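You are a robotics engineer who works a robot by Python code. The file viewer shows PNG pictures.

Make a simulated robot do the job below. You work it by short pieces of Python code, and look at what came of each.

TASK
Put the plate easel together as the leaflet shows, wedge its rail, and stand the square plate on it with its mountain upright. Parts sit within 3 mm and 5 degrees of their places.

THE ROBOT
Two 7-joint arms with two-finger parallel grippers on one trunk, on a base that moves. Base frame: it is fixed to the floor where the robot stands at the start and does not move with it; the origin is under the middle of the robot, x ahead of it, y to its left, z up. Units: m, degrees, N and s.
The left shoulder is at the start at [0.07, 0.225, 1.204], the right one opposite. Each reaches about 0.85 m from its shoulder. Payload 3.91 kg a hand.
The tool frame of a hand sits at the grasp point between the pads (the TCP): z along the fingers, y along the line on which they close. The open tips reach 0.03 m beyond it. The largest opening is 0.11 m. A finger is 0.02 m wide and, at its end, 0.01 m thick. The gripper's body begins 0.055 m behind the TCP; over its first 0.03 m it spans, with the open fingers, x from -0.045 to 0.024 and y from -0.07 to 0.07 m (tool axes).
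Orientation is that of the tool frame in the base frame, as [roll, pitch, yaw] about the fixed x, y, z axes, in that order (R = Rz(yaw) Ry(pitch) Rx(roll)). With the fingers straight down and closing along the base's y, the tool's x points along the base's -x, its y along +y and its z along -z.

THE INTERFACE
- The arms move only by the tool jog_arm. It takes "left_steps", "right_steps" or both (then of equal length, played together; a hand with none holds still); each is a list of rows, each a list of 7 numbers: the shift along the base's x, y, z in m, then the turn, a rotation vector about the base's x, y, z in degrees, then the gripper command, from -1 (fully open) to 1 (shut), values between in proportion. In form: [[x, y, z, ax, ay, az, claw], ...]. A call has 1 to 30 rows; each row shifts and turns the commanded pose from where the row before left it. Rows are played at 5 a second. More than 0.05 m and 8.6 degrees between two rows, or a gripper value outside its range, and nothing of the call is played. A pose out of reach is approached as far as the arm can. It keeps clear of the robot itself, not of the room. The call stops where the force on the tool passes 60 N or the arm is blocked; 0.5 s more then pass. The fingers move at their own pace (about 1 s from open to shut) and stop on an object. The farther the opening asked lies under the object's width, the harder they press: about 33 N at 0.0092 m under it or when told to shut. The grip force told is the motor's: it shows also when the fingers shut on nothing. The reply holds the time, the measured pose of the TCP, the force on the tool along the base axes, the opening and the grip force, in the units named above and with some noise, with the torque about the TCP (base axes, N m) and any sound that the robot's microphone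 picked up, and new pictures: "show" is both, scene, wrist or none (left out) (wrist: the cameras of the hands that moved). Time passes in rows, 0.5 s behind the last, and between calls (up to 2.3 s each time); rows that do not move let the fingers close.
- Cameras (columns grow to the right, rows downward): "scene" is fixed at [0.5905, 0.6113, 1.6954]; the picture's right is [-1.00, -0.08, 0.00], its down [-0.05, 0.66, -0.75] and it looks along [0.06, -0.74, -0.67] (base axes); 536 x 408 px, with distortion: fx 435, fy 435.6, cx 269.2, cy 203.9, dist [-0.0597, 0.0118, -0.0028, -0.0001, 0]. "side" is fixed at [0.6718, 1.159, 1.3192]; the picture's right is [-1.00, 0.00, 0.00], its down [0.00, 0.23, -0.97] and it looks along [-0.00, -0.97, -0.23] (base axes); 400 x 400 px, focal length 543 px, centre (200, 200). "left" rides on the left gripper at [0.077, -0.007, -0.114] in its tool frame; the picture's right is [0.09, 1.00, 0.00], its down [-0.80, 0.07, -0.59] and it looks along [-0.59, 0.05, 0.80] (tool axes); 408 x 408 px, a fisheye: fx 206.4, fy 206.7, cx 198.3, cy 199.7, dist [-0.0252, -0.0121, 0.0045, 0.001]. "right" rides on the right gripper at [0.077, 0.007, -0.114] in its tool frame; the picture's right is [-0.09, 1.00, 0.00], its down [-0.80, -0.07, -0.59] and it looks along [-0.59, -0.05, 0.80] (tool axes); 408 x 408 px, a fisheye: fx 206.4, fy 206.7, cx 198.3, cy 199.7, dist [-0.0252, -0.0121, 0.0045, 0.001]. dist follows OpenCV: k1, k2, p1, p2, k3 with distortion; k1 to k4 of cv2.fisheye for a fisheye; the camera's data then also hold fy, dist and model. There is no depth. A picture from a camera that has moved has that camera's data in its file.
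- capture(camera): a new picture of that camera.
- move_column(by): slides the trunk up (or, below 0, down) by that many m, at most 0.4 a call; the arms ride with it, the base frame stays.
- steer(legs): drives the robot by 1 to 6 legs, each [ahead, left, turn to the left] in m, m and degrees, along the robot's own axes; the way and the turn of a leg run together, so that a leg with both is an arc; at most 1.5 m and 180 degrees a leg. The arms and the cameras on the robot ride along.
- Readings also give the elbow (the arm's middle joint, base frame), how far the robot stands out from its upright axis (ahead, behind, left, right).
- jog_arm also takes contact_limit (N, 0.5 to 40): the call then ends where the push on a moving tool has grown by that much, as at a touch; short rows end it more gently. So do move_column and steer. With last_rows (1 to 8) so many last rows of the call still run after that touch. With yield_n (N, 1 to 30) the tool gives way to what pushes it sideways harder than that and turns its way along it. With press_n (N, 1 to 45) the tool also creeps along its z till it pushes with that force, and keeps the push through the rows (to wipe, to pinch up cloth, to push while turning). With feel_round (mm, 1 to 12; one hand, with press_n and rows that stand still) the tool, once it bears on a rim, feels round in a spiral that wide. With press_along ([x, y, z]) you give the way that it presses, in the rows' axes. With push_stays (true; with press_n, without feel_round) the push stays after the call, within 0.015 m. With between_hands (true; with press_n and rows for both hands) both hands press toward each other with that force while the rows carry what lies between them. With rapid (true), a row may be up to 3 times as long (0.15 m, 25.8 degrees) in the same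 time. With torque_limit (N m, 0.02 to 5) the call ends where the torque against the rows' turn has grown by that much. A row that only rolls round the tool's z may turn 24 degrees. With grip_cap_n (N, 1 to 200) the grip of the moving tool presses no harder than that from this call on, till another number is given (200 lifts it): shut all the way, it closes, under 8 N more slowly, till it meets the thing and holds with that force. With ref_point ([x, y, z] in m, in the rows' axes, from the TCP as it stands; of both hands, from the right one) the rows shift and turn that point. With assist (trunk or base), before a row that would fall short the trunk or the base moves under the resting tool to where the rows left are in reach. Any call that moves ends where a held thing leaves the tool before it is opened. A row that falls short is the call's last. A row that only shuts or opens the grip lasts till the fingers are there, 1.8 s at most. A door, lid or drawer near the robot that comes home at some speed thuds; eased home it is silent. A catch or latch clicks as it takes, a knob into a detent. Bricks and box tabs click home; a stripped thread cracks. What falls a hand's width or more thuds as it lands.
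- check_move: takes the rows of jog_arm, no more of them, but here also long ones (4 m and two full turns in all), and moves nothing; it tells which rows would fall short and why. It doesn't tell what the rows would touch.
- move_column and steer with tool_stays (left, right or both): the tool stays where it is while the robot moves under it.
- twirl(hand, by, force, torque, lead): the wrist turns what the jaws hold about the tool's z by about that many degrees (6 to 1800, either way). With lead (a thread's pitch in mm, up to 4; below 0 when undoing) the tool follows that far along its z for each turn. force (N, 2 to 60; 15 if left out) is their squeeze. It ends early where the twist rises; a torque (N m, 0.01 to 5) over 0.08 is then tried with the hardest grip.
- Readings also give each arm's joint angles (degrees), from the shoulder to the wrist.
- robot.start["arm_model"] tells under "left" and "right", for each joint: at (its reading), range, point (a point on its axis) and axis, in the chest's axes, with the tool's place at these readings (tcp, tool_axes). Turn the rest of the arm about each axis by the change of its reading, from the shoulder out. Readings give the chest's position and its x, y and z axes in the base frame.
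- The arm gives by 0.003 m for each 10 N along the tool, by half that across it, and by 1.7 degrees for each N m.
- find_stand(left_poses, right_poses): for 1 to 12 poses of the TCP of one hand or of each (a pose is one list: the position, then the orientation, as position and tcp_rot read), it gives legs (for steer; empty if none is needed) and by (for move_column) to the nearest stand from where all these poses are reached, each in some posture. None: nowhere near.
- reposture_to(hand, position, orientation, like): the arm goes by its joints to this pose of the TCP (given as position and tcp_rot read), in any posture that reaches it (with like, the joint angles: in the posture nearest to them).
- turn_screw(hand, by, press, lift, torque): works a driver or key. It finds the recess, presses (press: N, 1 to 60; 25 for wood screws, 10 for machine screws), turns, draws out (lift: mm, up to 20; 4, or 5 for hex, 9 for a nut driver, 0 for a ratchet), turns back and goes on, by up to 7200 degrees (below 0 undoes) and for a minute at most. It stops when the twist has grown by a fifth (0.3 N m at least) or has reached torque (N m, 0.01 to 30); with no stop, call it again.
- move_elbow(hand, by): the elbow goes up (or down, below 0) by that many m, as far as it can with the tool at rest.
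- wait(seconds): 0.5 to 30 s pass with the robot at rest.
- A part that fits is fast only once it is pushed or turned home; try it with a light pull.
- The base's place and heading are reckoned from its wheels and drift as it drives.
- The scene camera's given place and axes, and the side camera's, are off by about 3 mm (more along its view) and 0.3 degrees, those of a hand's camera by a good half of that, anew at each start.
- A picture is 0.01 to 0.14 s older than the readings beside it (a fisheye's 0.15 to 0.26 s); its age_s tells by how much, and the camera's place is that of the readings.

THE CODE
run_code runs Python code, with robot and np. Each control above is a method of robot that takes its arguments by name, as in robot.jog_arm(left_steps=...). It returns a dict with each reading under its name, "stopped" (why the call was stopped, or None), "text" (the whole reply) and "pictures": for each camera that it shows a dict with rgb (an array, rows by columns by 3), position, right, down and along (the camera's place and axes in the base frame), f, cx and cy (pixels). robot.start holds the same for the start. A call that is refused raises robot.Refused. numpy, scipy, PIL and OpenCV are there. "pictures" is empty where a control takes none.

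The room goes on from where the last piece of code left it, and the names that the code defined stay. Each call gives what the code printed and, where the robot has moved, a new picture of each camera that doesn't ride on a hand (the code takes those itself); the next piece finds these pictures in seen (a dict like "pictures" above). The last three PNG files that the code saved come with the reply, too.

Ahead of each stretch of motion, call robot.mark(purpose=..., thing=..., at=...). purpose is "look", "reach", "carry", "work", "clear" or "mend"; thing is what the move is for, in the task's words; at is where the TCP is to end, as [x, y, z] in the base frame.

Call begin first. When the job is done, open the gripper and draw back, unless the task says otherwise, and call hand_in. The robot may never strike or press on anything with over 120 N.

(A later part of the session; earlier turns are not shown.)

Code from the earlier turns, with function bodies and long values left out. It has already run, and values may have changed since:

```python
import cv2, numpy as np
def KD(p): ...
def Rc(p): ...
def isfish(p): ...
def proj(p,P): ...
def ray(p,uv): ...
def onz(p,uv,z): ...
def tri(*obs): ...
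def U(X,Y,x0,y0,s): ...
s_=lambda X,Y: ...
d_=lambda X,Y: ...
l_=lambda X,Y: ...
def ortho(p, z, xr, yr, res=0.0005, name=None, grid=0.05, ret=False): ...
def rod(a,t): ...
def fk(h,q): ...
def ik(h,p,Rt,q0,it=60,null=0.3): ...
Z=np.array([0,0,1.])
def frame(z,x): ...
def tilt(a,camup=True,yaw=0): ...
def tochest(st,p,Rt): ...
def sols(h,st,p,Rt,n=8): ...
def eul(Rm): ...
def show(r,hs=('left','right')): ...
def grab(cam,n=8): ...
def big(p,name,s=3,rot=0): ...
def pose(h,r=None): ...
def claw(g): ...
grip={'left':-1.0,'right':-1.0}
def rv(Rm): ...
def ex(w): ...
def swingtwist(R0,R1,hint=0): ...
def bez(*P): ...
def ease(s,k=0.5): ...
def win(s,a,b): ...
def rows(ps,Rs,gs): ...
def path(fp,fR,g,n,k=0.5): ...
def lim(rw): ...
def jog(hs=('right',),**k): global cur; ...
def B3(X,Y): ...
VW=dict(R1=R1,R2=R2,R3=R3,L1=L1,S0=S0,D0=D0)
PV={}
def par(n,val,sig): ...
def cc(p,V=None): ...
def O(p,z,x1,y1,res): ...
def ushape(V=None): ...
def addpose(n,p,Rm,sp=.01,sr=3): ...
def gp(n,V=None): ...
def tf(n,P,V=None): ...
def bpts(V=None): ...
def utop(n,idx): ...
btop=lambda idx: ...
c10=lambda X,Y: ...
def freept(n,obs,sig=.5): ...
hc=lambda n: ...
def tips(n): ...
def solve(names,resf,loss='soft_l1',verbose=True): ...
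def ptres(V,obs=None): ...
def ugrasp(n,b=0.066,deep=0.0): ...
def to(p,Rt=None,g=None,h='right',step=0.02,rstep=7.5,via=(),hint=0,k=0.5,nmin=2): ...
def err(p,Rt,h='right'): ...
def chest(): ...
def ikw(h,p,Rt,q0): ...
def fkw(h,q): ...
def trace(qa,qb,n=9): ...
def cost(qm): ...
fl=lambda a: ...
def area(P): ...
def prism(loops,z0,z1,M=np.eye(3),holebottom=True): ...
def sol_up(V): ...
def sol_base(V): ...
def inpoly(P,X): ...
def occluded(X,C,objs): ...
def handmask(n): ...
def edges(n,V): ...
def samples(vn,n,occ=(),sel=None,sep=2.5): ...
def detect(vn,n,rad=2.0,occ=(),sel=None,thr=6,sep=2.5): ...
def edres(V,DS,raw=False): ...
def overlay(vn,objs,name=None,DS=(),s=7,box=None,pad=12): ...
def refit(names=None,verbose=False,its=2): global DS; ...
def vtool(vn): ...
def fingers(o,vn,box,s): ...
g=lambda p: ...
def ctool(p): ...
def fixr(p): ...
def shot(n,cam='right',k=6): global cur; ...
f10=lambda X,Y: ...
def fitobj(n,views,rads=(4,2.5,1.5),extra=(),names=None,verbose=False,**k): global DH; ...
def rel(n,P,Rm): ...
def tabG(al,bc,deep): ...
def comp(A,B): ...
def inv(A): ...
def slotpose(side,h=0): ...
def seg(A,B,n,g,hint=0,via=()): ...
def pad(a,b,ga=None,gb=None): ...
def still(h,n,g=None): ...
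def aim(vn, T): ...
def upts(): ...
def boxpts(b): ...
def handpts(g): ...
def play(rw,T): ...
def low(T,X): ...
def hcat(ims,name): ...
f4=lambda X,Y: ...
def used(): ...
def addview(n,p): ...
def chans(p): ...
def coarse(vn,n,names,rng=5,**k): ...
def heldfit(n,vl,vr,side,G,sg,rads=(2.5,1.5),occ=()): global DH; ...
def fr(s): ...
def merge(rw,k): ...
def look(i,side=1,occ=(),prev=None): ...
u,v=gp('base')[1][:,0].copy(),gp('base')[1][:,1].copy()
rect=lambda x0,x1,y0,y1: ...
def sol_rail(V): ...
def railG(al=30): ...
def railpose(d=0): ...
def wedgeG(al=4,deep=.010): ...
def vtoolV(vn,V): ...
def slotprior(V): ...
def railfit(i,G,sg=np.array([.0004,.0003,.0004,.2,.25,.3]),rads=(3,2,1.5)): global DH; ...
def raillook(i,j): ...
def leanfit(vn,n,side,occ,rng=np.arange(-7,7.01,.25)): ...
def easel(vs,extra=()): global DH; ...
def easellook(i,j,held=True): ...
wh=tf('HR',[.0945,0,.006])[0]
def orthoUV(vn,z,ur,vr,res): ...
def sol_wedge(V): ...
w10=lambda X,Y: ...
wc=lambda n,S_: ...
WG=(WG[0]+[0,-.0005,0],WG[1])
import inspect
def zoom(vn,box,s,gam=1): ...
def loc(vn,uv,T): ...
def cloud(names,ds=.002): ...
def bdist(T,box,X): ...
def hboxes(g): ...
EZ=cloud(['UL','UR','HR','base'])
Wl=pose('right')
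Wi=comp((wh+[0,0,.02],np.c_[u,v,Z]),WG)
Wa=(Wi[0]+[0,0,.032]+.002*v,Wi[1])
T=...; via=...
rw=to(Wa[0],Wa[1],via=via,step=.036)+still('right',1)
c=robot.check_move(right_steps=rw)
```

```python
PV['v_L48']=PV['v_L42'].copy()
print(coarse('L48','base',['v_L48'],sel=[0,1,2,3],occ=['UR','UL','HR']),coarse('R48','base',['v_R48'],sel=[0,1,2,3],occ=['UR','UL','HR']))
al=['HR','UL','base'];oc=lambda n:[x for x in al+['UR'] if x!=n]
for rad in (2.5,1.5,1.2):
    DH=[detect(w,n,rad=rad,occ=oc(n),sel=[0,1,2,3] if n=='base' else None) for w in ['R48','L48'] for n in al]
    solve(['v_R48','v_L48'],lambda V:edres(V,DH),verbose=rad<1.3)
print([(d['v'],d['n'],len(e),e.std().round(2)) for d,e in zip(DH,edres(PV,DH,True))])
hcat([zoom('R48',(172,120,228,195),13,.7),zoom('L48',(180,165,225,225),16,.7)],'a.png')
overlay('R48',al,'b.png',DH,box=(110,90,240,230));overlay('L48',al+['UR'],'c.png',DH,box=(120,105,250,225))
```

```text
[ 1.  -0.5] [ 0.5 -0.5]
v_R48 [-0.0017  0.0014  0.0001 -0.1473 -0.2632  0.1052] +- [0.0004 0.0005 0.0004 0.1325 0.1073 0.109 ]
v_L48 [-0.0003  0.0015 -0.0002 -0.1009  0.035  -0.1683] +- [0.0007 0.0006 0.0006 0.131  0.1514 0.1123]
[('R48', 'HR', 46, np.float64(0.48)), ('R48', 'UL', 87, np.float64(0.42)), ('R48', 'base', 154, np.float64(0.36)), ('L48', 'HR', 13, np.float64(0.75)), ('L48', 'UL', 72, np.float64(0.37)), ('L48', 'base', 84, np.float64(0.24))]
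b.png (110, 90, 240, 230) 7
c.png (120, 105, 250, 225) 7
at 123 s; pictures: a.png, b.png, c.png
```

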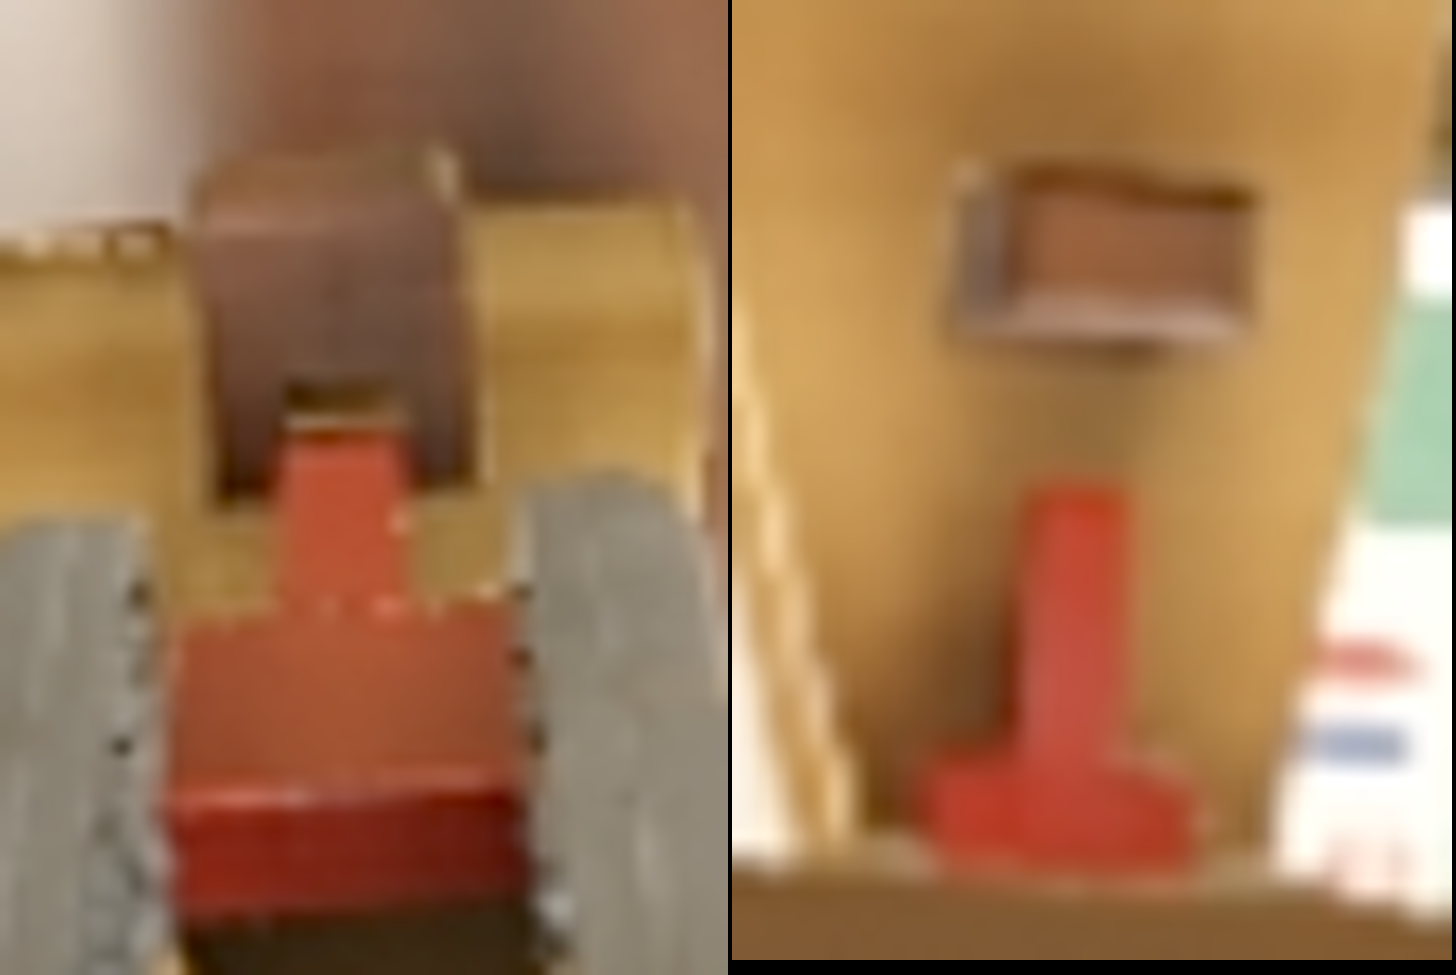

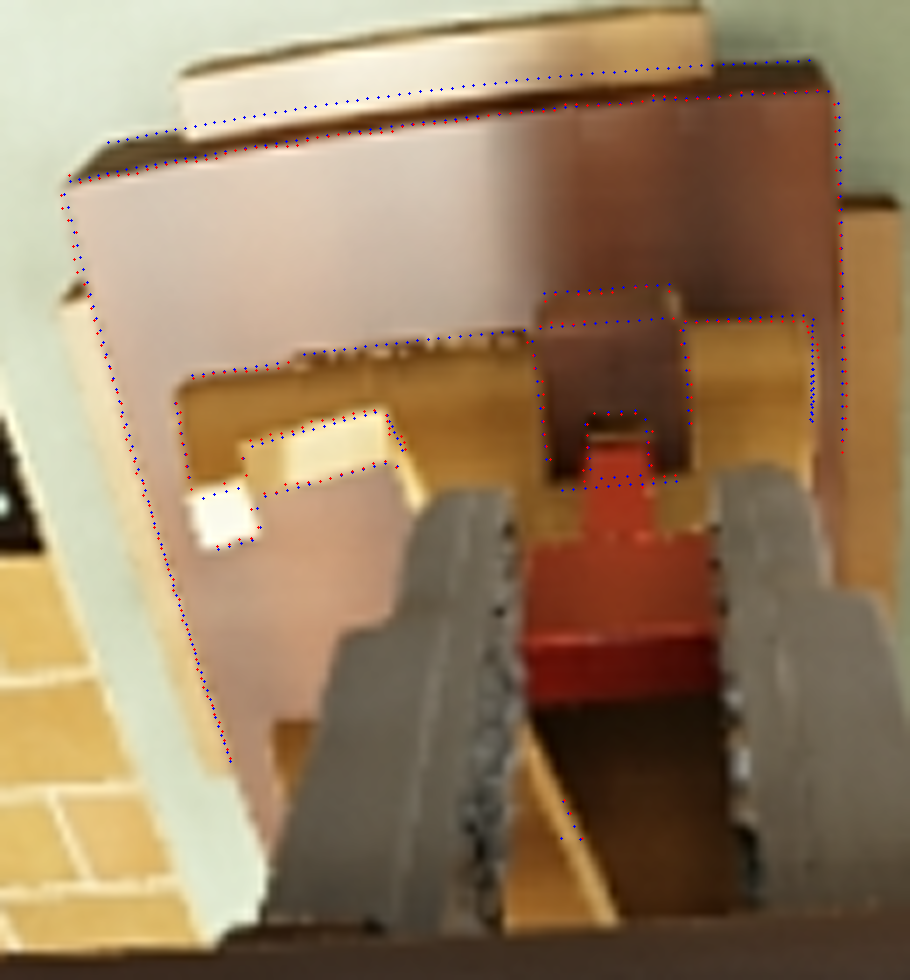

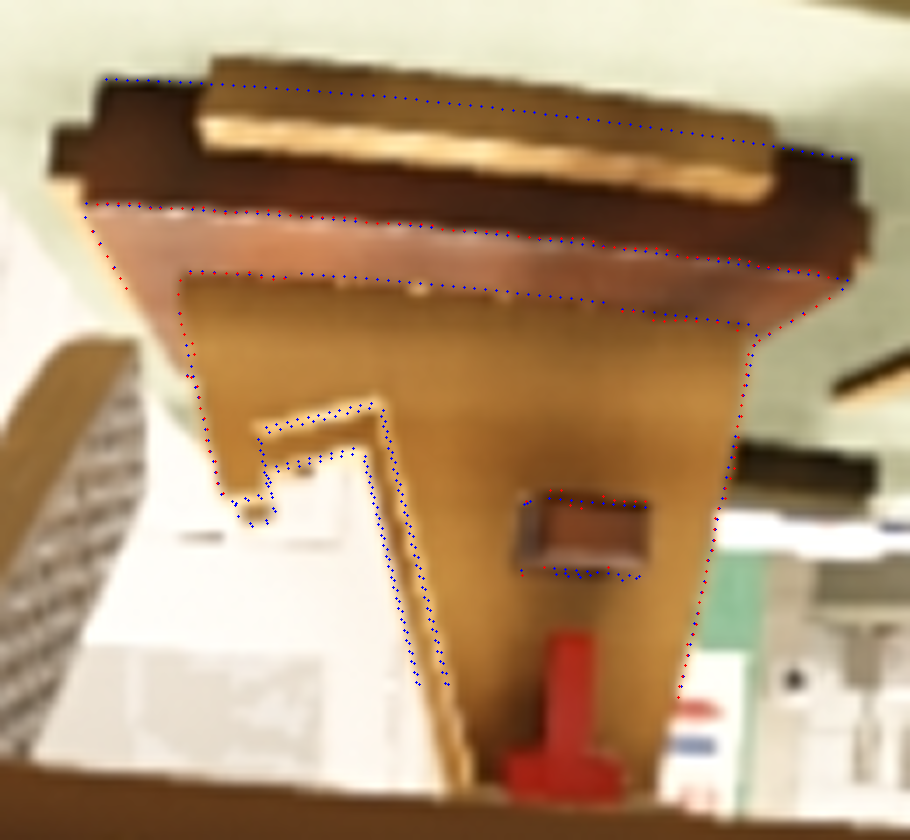

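```python
Ph,Rh=gp('HR');TH=(tf('HR',[.0998,0,.0059])[0],Rh@np.c_[[0,-1,0],[1,0,0],[0,0,1]])  # origin: outer edge of the hole, x=u,y=v
print(TH, rv(TH[1]@np.c_[u,v,Z].T))
def tri2(a,uva,b,uvb,T):
    A=np.zeros((3,3));B=np.zeros(3);L=[loc(a,uva,T),loc(b,uvb,T)]
    for o,d in L: M=np.eye(3)-np.outer(d,d);A+=M;B+=M@o
    X=np.linalg.solve(A,B);return (X*1e3).round(2),round(2e3*np.linalg.norm(np.cross(X-L[0][0],L[0][1])),2)
r_=lambda x,y:U(x,y,172,120,13);l_=lambda x,y:U(x-732,y,180,165,16)
print('tipL',tri2('R48',r_(284,436),'L48',l_(1030,482),TH))
print('tipR',tri2('R48',r_(402,430),'L48',l_(1130,486),TH))
print('rootL',tri2('R48',r_(279,618),'L48',l_(1018,752),TH))
print('rootR',tri2('R48',r_(408,605),'L48',l_(1122,758),TH))
print('hbL',tri2('R48',r_(175,628),'L48',l_(922,760),TH))
print('hbR',tri2('R48',r_(512,595),'L48',l_(1195,775),TH))
for nm,xy in dict(holeL=(284,388),holeR=(398,380),railL=(193,232),railR=(463,212),inL=(220,506),inR=(477,490)).items():
    o,d=loc('R48',r_(*xy),TH);print(nm,(1e3*(o-d*o[2]/d[2])).round(2))
GW=comp(inv(vtool('R47')),gp('HW'))
Wn=comp(inv(TH),comp(vtool('R48'),GW));print(Wn[0]*1e3,rv(Wn[1]))
def prof(vn,y,x0,x1): 
    f=VW[vn]['rgb'].astype(int);print(y,[tuple(map(int,f[y,x])) for x in range(x0,x1)])
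for y in (151,155,160,164): prof('R48',y,191,206)
print('UL face',[(comp(inv(TH),(tf('UL',[.026,b,s*.00485])[0],np.eye(3)))[0]*1e3).round(1) for b in (0,.051,.14) for s in(-1,)])
```

```text
(array([ 0.5925, -0.1844,  0.9514]), array([[ 0.9405,  0.3397, -0.0042],
       [-0.3397,  0.9405,  0.0019],
       [ 0.0046, -0.0004,  1.    ]])) [-0.1086 -0.2392 -0.1653]
tipL (array([-3.97,  0.78, 10.53]), np.float64(0.71))
tipR (array([ 4.18,  0.37, 10.21]), np.float64(0.93))
rootL (array([-3.62, -0.63, 31.85]), np.float64(0.54))
rootR (array([ 4.66, -0.39, 31.75]), np.float64(0.6))
hbL (array([-10.71,  -0.27,  32.87]), np.float64(0.5))
hbR (array([10.89,  0.3 , 32.63]), np.float64(0.15))
holeL [-3.87 -0.82  0.  ]
holeR [ 4.53 -0.84  0.  ]
railL [-9.19 12.48  0.  ]
railR [10.06 12.46  0.  ]
inL [ -9.6  -10.49   0.  ]
inR [  9.84 -10.71   0.  ]
[-0.0766 -4.3956 51.578 ] [1.3114 0.0314 0.7897]
151 [(58, 29, 16), (56, 29, 16), (55, 29, 14), (55, 30, 10), (56, 30, 7), (60, 32, 7), (65, 37, 10), (67, 36, 10), (70, 37, 10), (76, 42, 14), (85, 50, 23), (85, 53, 29), (71, 43, 24), (60, 36, 20), (62, 37, 23)]
155 [(45, 18, 7), (59, 20, 7), (88, 28, 12), (137, 54, 35), (156, 58, 36), (158, 54, 32), (159, 53, 31), (160, 53, 30), (160, 52, 29), (158, 51, 29), (151, 51, 31), (116, 36, 20), (76, 23, 11), (50, 18, 8), (48, 24, 14)]
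160 [(122, 77, 35), (128, 71, 32), (141, 65, 32), (152, 57, 29), (158, 52, 26), (160, 50, 25), (160, 49, 24), (161, 50, 25), (162, 50, 25), (162, 51, 26), (159, 54, 26), (174, 84, 50), (153, 85, 45), (129, 80, 34), (124, 82, 33)]
164 [(134, 85, 35), (140, 79, 35), (144, 65, 29), (152, 58, 28), (156, 55, 28), (158, 53, 26), (159, 54, 27), (159, 54, 27), (159, 54, 28), (159, 53, 27), (158, 54, 27), (149, 56, 25), (141, 67, 30), (133, 80, 35), (128, 85, 35)]
UL face [array([  0.2, -10.4, -51.8]), array([  0.5, -12.2,  -0.8]), array([  1.1, -15.4,  88.2])]
at 123 s; pictures: none, as the robot has not moved
```

```python
def widths(vn,ys,xl,xr,ch=1):
    f=(VW[vn]['rgb'].astype(float));o=[]
    for y in ys:
        a=xl(y);b=xr(y);r=f[y,a:b+1];m=r[:,ch]/r[:,0];n=len(m);mid=np.median(m[n//2-1:n//2+2]);L=m[:n//2];Rr=m[n//2:]
        cl=np.clip((L[0]-L)/(L[0]-mid),-.2,1.2).sum();cr=np.clip((Rr[-1]-Rr)/(Rr[-1]-mid),-.2,1.2).sum();x0=a+n//2-.5;o.append((y,x0-cl,x0+cr))
    return np.array(o)
w=widths('L48',range(196,212),lambda y:195,lambda y:207)
print('cam',(cc('L48')['position']-TH[0])@TH[1])
for y,a,b in w:
    e=[]
    for x in(a,b): o,d=loc('L48',[x,y],TH);e.append(1e3*(o-d*o[1]/d[1]))
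    print(y,round(a,2),round(b,2),e[0].round(2),e[1].round(2),round(e[1][0]-e[0][0],2))
w=widths('R47',range(155,165),lambda y:191,lambda y:205)
for y,a,b in w:
    e=[]
    for x in(a,b): o,d=loc('R48',[x,y],TH);e.append(1e3*(o-d*o[1]/d[1]))
    print(y,round(a,2),round(b,2),e[0].round(2),e[1].round(2),round(e[1][0]-e[0][0],2))
def stretch(vn,box,s,ch=0):
    x0,y0,x1,y1=box;im=VW[vn]['rgb'][y0:y1,x0:x1].astype(float);m=(im[...,1]<.45*im[...,0]);lo,hi=np.percentile(im[m],[2,98],axis=0)
    return cv2.resize(np.clip((im-lo)/(hi-lo)*200+25,0,255).astype(np.uint8),None,fx=s,fy=s,interpolation=cv2.INTER_NEAREST)
hcat([stretch('L48',(188,192,214,222),20),stretch('R48',(182,150,216,192),14),stretch('R45',(180,158,216,192),14)],'a.png')
ims=[]
for n in ['R1','R2','L1','S0','D0']:
    q=proj(cc(n),gp('wedge')[0][None]-[0,0,.015])[0].round().astype(int);ims.append(zoom(n,(q[0]-15,q[1]-15,q[0]+15,q[1]+15),10))
hcat(ims,'b.png')
```

```text
cam [-0.0453  0.2554  0.0114]
196.0 197.75 204.47 [-4.58  0.   12.3 ] [ 3.97  0.   11.63] 8.55
197.0 197.46 204.65 [-4.85  0.   13.57] [ 4.3  -0.   12.86] 9.14
198.0 197.45 204.63 [-4.76  0.   14.82] [ 4.38  0.   14.12] 9.14
199.0 197.37 204.66 [-4.76  0.   16.08] [ 4.52  0.   15.37] 9.29
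200.0 197.28 204.61 [-4.77  0.   17.33] [ 4.56  0.   16.63] 9.33
201.0 197.27 204.52 [-4.69  0.   18.58] [ 4.54  0.   17.9 ] 9.23
202.0 197.13 204.5 [-4.76  0.   19.84] [ 4.62  0.   19.16] 9.37
203.0 197.0 204.47 [-4.83  0.   21.1 ] [ 4.68  0.   20.42] 9.51
204.0 196.75 204.49 [-5.05  0.   22.38] [ 4.81  0.   21.67] 9.86
205.0 196.51 204.46 [-5.24  0.   23.65] [ 4.88  0.   22.93] 10.12
206.0 196.46 204.45 [-5.21  0.   24.9 ] [ 4.97  0.   24.19] 10.18
207.0 196.33 204.51 [-5.28  0.   26.17] [ 5.15  0.   25.45] 10.42
208.0 196.17 204.4 [-5.37  0.   27.43] [ 5.11  0.   26.72] 10.48
209.0 195.97 204.3 [-5.53  0.   28.7 ] [ 5.08  0.   27.99] 10.61
210.0 195.91 204.23 [-5.5   0.   29.96] [ 5.11  0.   29.25] 10.61
211.0 195.71 204.06 [-5.66  0.   31.23] [ 4.99  0.   30.53] 10.64
155.0 193.63 202.4 [-3.45  0.   12.62] [ 4.44  0.   13.8 ] 7.89
156.0 193.62 202.35 [-3.45  0.   14.47] [ 4.35  0.   15.62] 7.8
157.0 193.57 202.5 [-3.48  0.   16.28] [ 4.43  0.   17.43] 7.91
158.0 193.45 202.18 [-3.57  0.   18.05] [ 4.11  0.   19.16] 7.67
159.0 193.37 202.03 [-3.63  0.   19.8 ] [ 3.94  0.   20.88] 7.56
160.0 193.4 201.85 [-3.58  0.   21.53] [ 3.73  0.   22.57] 7.32
161.0 193.32 201.77 [-3.64  0.   23.22] [ 3.63  0.   24.24] 7.26
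162.0 193.1 202.08 [-3.81  0.   24.86] [ 3.85  0.   25.93] 7.65
163.0 193.03 202.11 [-3.85  0.   26.5 ] [ 3.83  0.   27.56] 7.68
164.0 193.11 201.86 [-3.77  0.   28.13] [ 3.58  0.   29.13] 7.35
at 123 s; pictures: a.png, b.png
```

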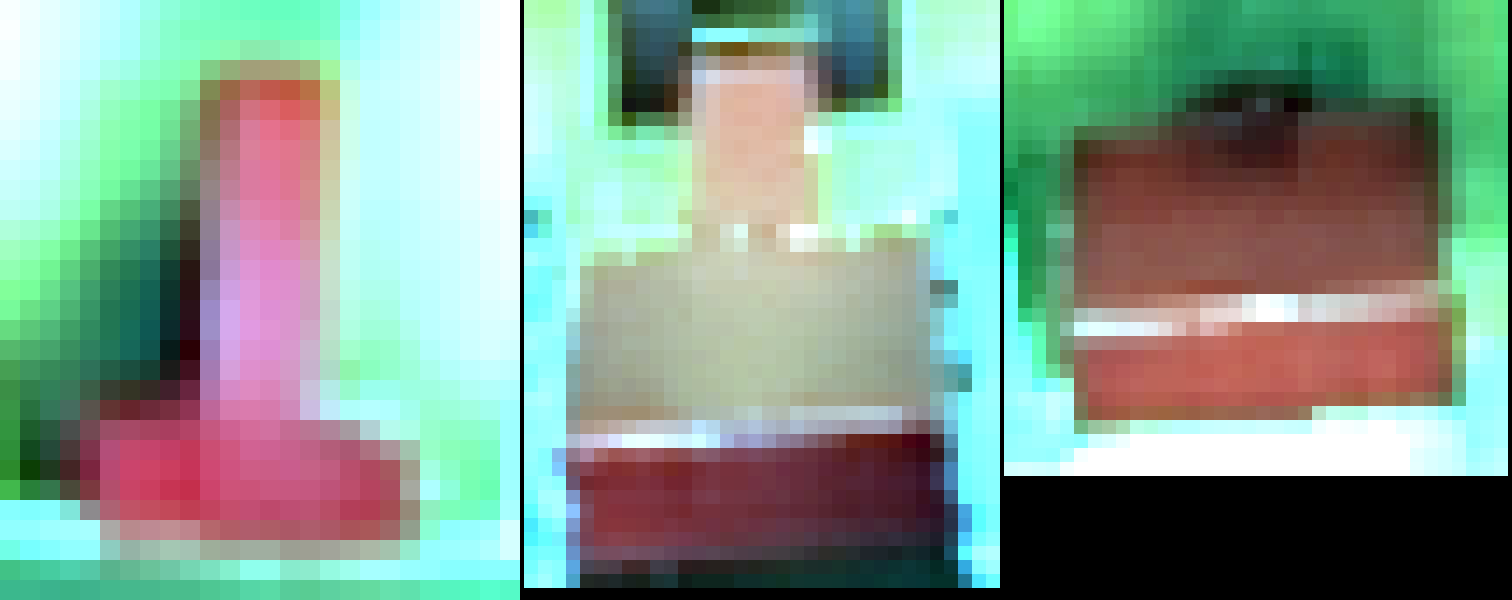

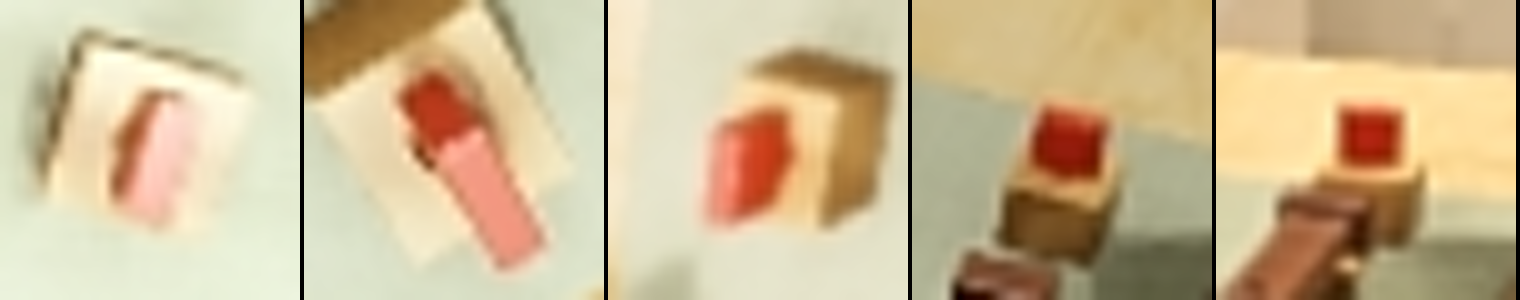

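```python
def relmove(d,rot=(0,0,0),piv=None,n=3,h='right',g=None,st=1):
    p0,R0=pose(h);piv=p0 if piv is None else piv;dR=ex(np.array(rot,float));dp=piv+dR@(p0-piv)+d-p0
    return [[*map(float,dp/n),*map(float,np.array(rot)/n),grip[h] if g is None else g] for i in range(n)]+still(h,st,g)
tipw=comp(comp(pose('right'),GW),(np.array([0,0,-.0415]),np.eye(3)))[0]
rw=relmove(-.0021*v-.0001*u-.008*Z,-1.3*u-.6*Z,tipw,n=3);print(rw)
robot.mark(purpose='carry',thing='the wedge',at=list(map(float,pose('right')[0]-.031*Z)))
jog(right_steps=rw,contact_limit=5)
def wlook(i,j):
    global DH
    a,b='R%d'%i,'L%d'%i;shot(a);shot(b,'left');PV['v_'+a]=PV['v_R%d'%j].copy();PV['v_'+b]=PV['v_L%d'%j].copy()
    for w in(a,b): coarse(w,'base',['v_'+w],sel=[0,1,2,3],occ=['UR','UL','HR'],rng=3)
    for rad in (2,1.3):
        DH=[detect(w,n,rad=rad,occ=oc(n),sel=[0,1,2,3] if n=='base' else None) for w in (a,b) for n in ['UL','base']]
        solve(['v_'+a,'v_'+b],lambda V:edres(V,DH),verbose=False)
    Wn=comp(inv(TH),comp(vtool(a),GW));print('wedge top',Wn[0]*1e3,rv(Wn[1]),'tip',1e3*(Wn[0]-Wn[1][:,2]*.0415))
    hcat([zoom(a,(172,120,228,195),13,.7),zoom(b,(180,165,225,225),16,.7)],'a.png')
wlook(49,48)
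```

```text
[[-8.381501691249553e-05, -0.0002363319635418267, -0.002740479445445828, -0.4079839155799962, 0.14603732948389023, -0.19999999999999998, 1], [-8.381501691249553e-05, -0.0002363319635418267, -0.002740479445445828, -0.4079839155799962, 0.14603732948389023, -0.19999999999999998, 1], [-8.381501691249553e-05, -0.0002363319635418267, -0.002740479445445828, -0.4079839155799962, 0.14603732948389023, -0.19999999999999998, 1], [0, 0, 0, 0, 0, 0, 1]]
t 124.4 stopped None
right [0.5943, -0.1813, 1.0112] [179.8, 6.3, 69.9] F [-0.9, -0.7, 0.0] T [-0.01, 0.0, -0.02] gap 0.0206 33.3 q [99.8, -2.2, -121.0, 72.7, -68.8, 18.6, -85.2]
["right joints allow a turn about the tool's z of: [260.0, -100.0]"]
wedge top [ 0.0931 -6.2761 44.836 ] [0.0842 0.1766 0.3935] tip [-0.035  -6.2156  3.3362]
at 124 s; pictures: scene, side, a.png
```

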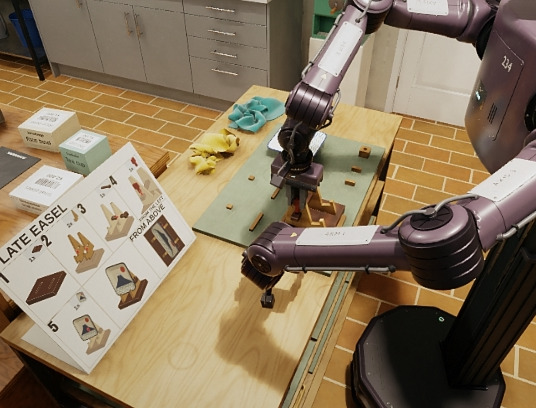

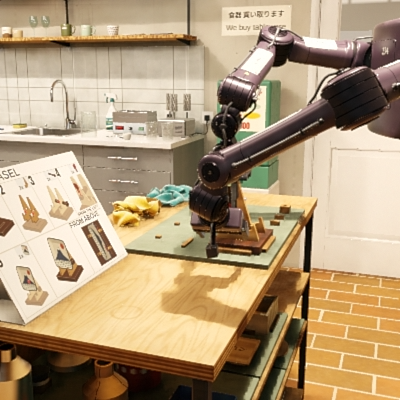

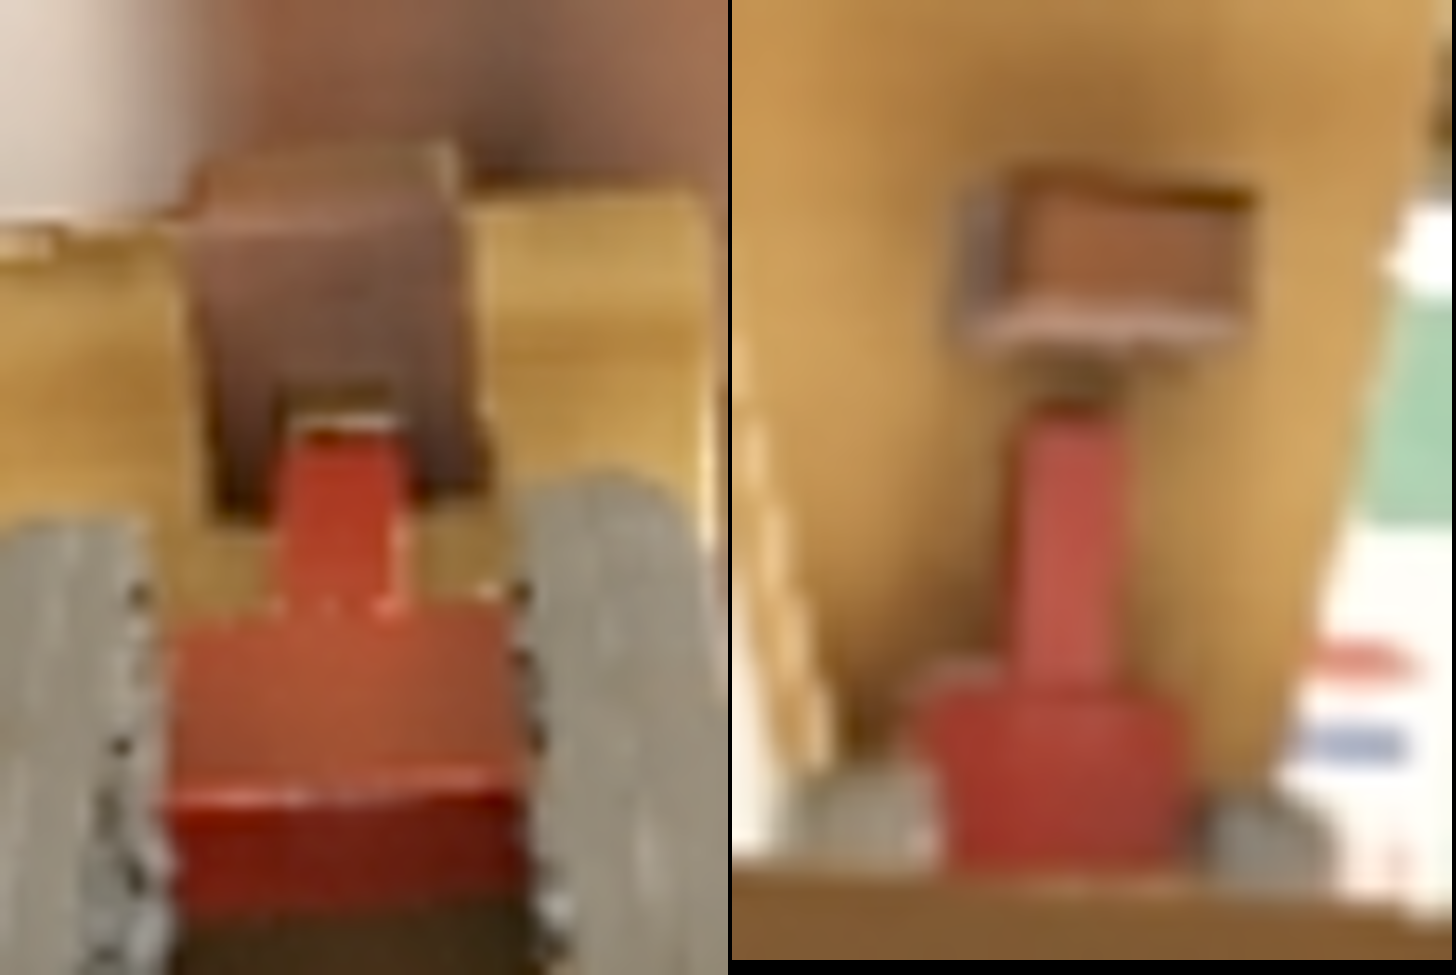

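```python
print('tipL',tri2('R49',r_(284,436),'L49',l_(1026,405),TH))
print('tipR',tri2('R49',r_(402,430),'L49',l_(1125,409),TH))
print('hbL',tri2('R49',r_(175,628),'L49',l_(940,685),TH))
print('hbR',tri2('R49',r_(512,595),'L49',l_(1190,700),TH))
for nm,xy in dict(holeL=(278,386),holeR=(398,380),railL=(190,230),railR=(468,210),inL=(215,522),inR=(490,492)).items():
    o,d=loc('R49',r_(*xy),TH);print(nm,(1e3*(o-d*o[2]/d[2])).round(2))
print(PV['v_R49'],PV['v_L49'])
f=VW['R49']['rgb'].astype(int)
for y in range(133,158): print(y,f[y,196:201].mean(0).round(), VW['R48']['rgb'][y,196:201].mean(0).round())
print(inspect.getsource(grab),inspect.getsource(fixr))
```

```text
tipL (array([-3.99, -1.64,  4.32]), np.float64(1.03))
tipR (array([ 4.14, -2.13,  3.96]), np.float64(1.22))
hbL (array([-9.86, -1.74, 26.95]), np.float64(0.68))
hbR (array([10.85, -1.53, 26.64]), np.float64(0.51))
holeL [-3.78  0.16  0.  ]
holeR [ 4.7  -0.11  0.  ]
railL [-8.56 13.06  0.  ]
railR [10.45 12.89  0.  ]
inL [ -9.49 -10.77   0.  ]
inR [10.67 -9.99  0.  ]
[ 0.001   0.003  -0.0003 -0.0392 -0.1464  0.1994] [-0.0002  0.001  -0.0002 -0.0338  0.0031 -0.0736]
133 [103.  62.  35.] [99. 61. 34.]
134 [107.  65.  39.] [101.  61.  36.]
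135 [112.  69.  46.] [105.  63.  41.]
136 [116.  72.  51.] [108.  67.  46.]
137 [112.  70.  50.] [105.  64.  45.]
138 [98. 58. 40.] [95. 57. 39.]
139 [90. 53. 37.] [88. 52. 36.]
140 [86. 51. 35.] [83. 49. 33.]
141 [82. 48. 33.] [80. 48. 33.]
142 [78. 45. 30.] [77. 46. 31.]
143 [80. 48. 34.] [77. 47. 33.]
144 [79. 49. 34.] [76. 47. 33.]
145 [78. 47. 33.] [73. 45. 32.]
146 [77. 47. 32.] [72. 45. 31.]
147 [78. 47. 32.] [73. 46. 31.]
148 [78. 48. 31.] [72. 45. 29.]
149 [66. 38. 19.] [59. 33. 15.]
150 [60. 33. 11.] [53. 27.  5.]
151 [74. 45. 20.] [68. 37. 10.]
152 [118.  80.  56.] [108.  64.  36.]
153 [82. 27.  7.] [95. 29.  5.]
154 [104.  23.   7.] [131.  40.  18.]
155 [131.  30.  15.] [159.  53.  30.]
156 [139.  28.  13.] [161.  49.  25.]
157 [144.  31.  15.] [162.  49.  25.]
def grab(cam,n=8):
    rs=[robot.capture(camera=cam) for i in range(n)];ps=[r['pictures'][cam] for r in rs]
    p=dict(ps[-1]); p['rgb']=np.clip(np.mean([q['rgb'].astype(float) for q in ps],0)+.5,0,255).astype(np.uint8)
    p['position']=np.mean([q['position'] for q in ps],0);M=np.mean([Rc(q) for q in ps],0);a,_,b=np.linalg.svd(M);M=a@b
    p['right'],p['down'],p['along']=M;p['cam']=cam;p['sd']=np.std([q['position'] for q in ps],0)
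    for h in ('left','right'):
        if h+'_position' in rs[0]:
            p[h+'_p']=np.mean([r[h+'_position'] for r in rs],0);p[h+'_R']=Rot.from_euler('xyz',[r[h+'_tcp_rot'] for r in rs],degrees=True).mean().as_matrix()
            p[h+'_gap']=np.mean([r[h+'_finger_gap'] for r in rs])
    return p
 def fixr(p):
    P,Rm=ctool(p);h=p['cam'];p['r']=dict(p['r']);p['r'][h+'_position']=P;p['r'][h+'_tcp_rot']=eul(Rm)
at 124 s; pictures: none, as the robot has not moved
```

```python
robot.mark(purpose='work',thing='the wedge',at=list(map(float,pose('right')[0]-.026*Z)))
rw=relmove(.001*v+.0003*u-.002*Z,n=1,st=0)+relmove(-.011*Z,n=6)
jog(right_steps=rw,contact_limit=4)
wlook(50,49)
```

```text
t 126.2 stopped None
right [0.5926, -0.1807, 0.9983] [179.8, 6.2, 69.9] F [-0.2, 0.2, 0.2] T [0.02, -0.02, -0.02] gap 0.0206 32.8 q [98.2, -2.8, -121.8, 71.5, -67.8, 17.8, -85.3]
["right joints allow a turn about the tool's z of: [260.0, -100.0]"]
wedge top [ 0.2032 -6.2995 31.2735] [0.2507 0.3739 0.3652] tip [ -0.0682  -6.1188 -10.2253]
at 126 s; pictures: scene, side, a.png
```

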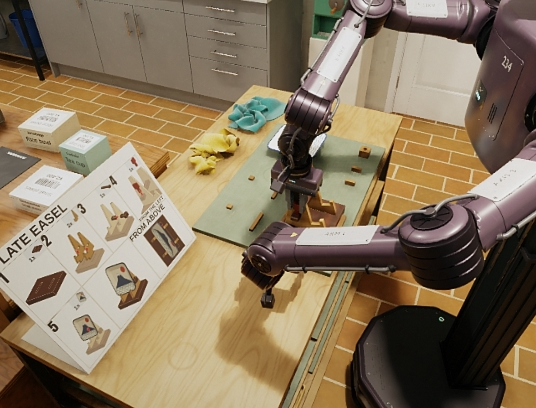

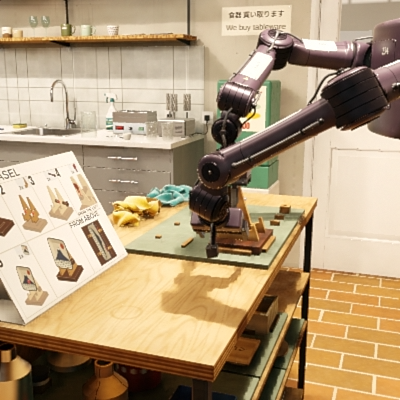

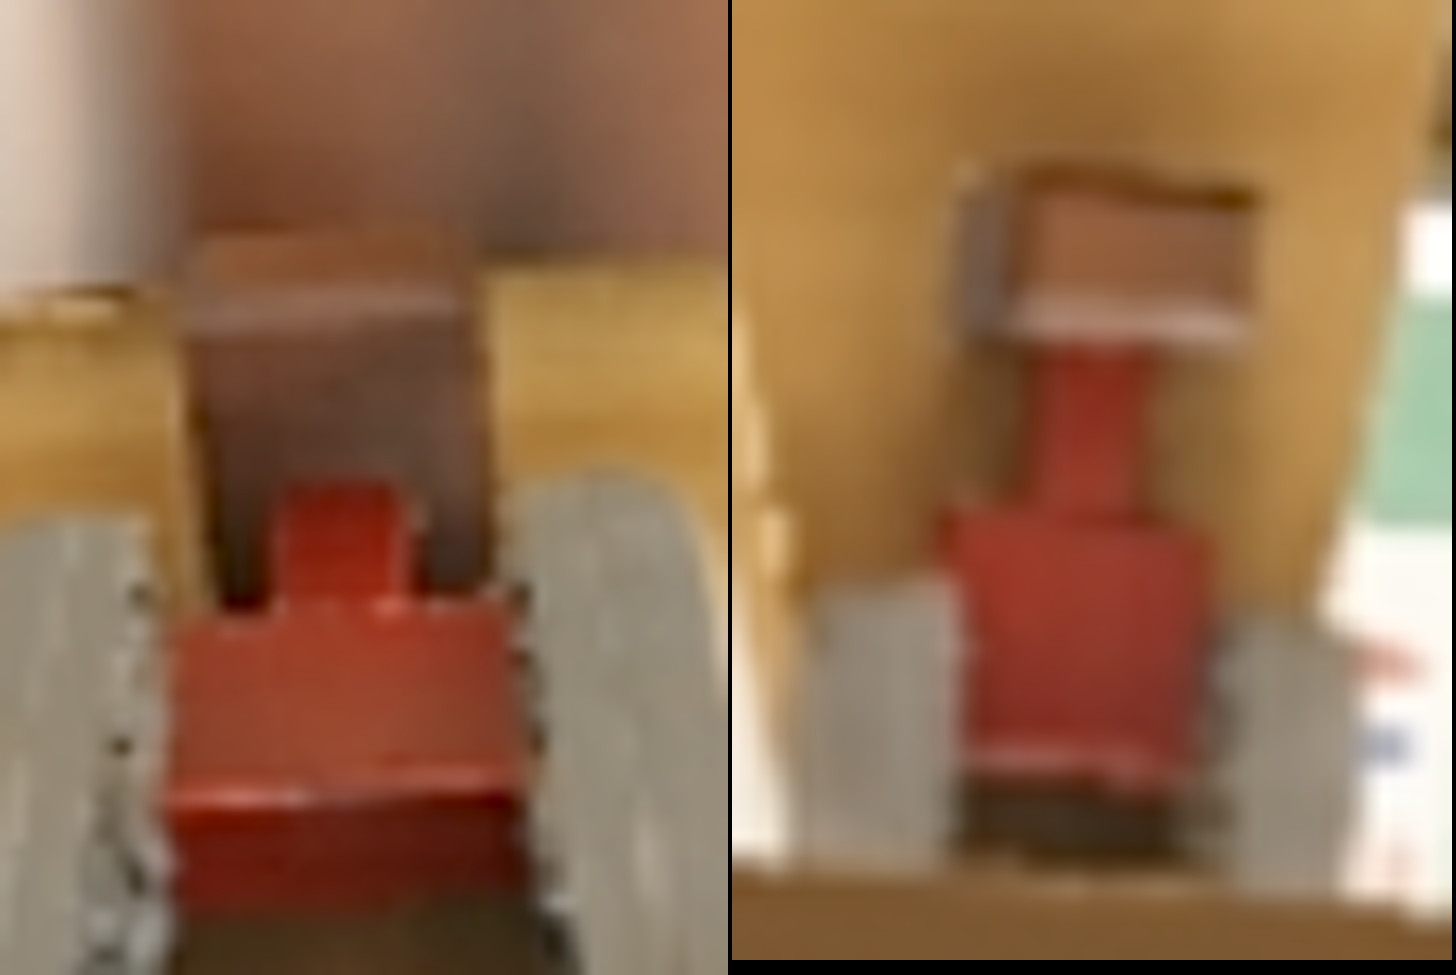

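```python
T=vtool('R50');print({k:round(bdist((T[0]-.012*Z,T[1]),b,EZ)*1e3,1) for k,b in hboxes(.021).items()})
rw=relmove(-.008*Z,n=4,st=0)+relmove(-.009*Z,n=9)
jog(right_steps=rw,contact_limit=10)
wlook(51,50)
```

```text
{'fing': np.float64(4.2), 'fing2': np.float64(7.2), 'body': np.float64(5.8), 'cam': np.float64(90.4)}
t 129.2 stopped None
right [0.593, -0.1797, 0.9862] [179.7, 6.3, 69.9] F [0.5, 0.0, 8.8] T [-0.08, 0.06, -0.01] gap 0.0206 32.7 q [96.6, -3.6, -122.7, 69.7, -67.0, 17.3, -85.7]
["right joints allow a turn about the tool's z of: [270.0, -100.0]"]
wedge top [ 0.2432 -5.4627 17.187 ] [0.0891 0.2646 0.3076] tip [  0.0514  -5.3987 -24.3125]
at 129 s; pictures: scene, side, a.png
```

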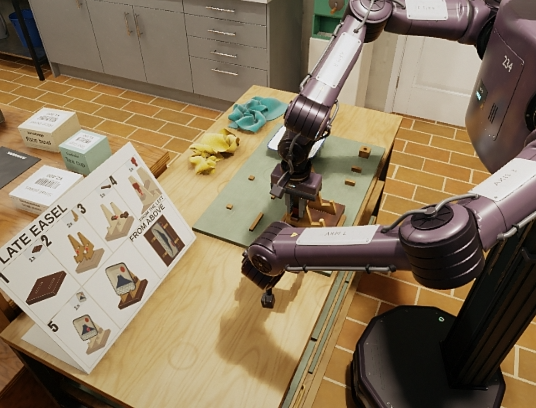

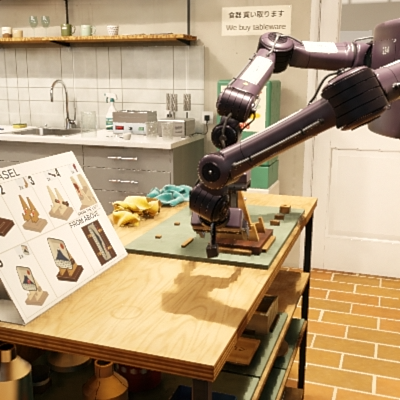

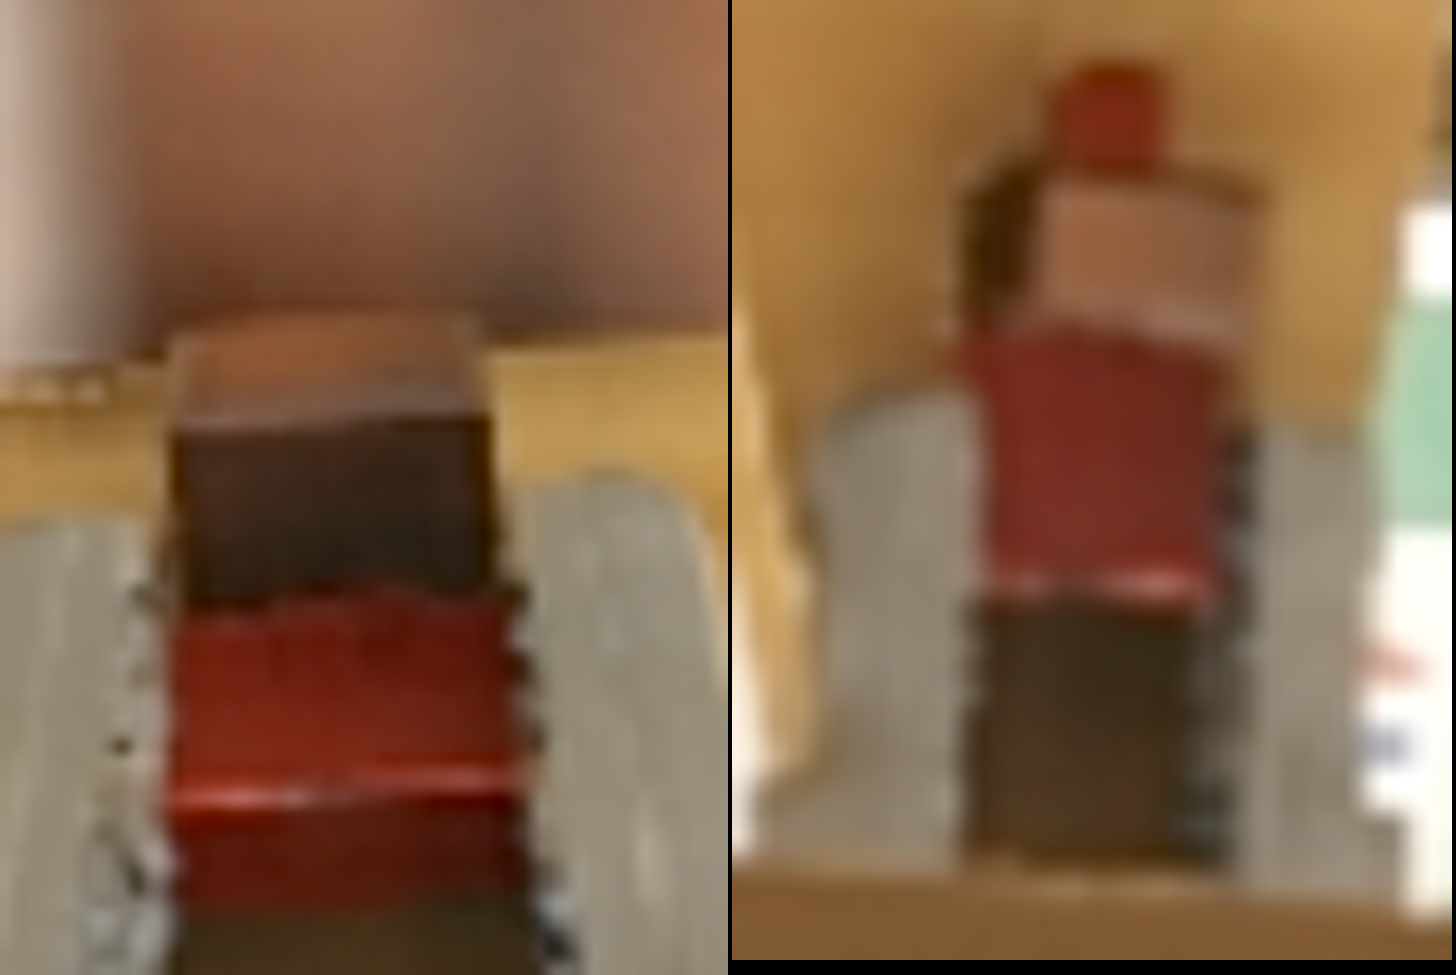

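```python
sv={k:PV[k].copy() for k in ['HR','UL','UR']}
hcat([zoom('L50',(120,105,250,225),6),zoom('L51',(120,105,250,225),6)],'a.png')
hcat([zoom('R50',(100,90,240,230),5),zoom('R51',(100,90,240,230),5)],'b.png')
for rad in (2,1.3):
    DH=[detect(w,n,rad=rad,occ=oc(n),sel=[0,1,2,3] if n=='base' else None) for w in ('R51','L51') for n in ['UL','base']]+[detect('L51','UR',rad=rad,occ=oc('UR'))]
    solve(['v_R51','v_L51','UL','UR'],lambda V:edres(V,DH),verbose=False)
for n,s in(('UL',1),('UR',-1)): a,b=comp(inv(slotpose(s)),gp(n));print(n,'off',a*1e3,'rot',rv(b))
for nm,xy in dict(railL=(172,432),railR=(490,412),hbL=(178,622),hbR=(510,598)).items():
    o,d=loc('R51',r_(*xy),TH);print(nm,(1e3*(o-d*o[2]/d[2])).round(2))
print('htL',tri2('R51',r_(168,805),'L51',l_(985,592),TH),'htR',tri2('R51',r_(522,783),'L51',l_(1212,604),TH))
print('railTR',tri2('R51',r_(490,412),'L51',l_(1252,335),TH),'before',tri2('R50',r_(478,298),'L50',l_(1252,335),TH))
overlay('L51',['UL','UR','base','HR'],'c.png',DH,box=(120,105,250,225),s=10)
```

```text
UL off [0.9287 1.1985 0.0894] rot [ 0.3686 -0.2805  0.5298]
UR off [-0.0065  0.0612 -0.177 ] rot [-1.2492 -0.003  -0.0494]
railL [-8.38 13.47  0.  ]
railR [10.61 13.02  0.  ]
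hbL [-9.75 -0.25  0.  ]
hbR [11.07 -0.46  0.  ]
htL (array([-8.22,  0.87, 19.68]), np.float64(2.5)) htR (array([11.  , -0.29, 19.06]), np.float64(0.77))
railTR (array([10.38, 11.87, -1.87]), np.float64(0.56)) before (array([10.23, 11.9 , -2.02]), np.float64(0.53))
c.png (120, 105, 250, 225) 10
at 129 s; pictures: a.png, b.png, c.png
```

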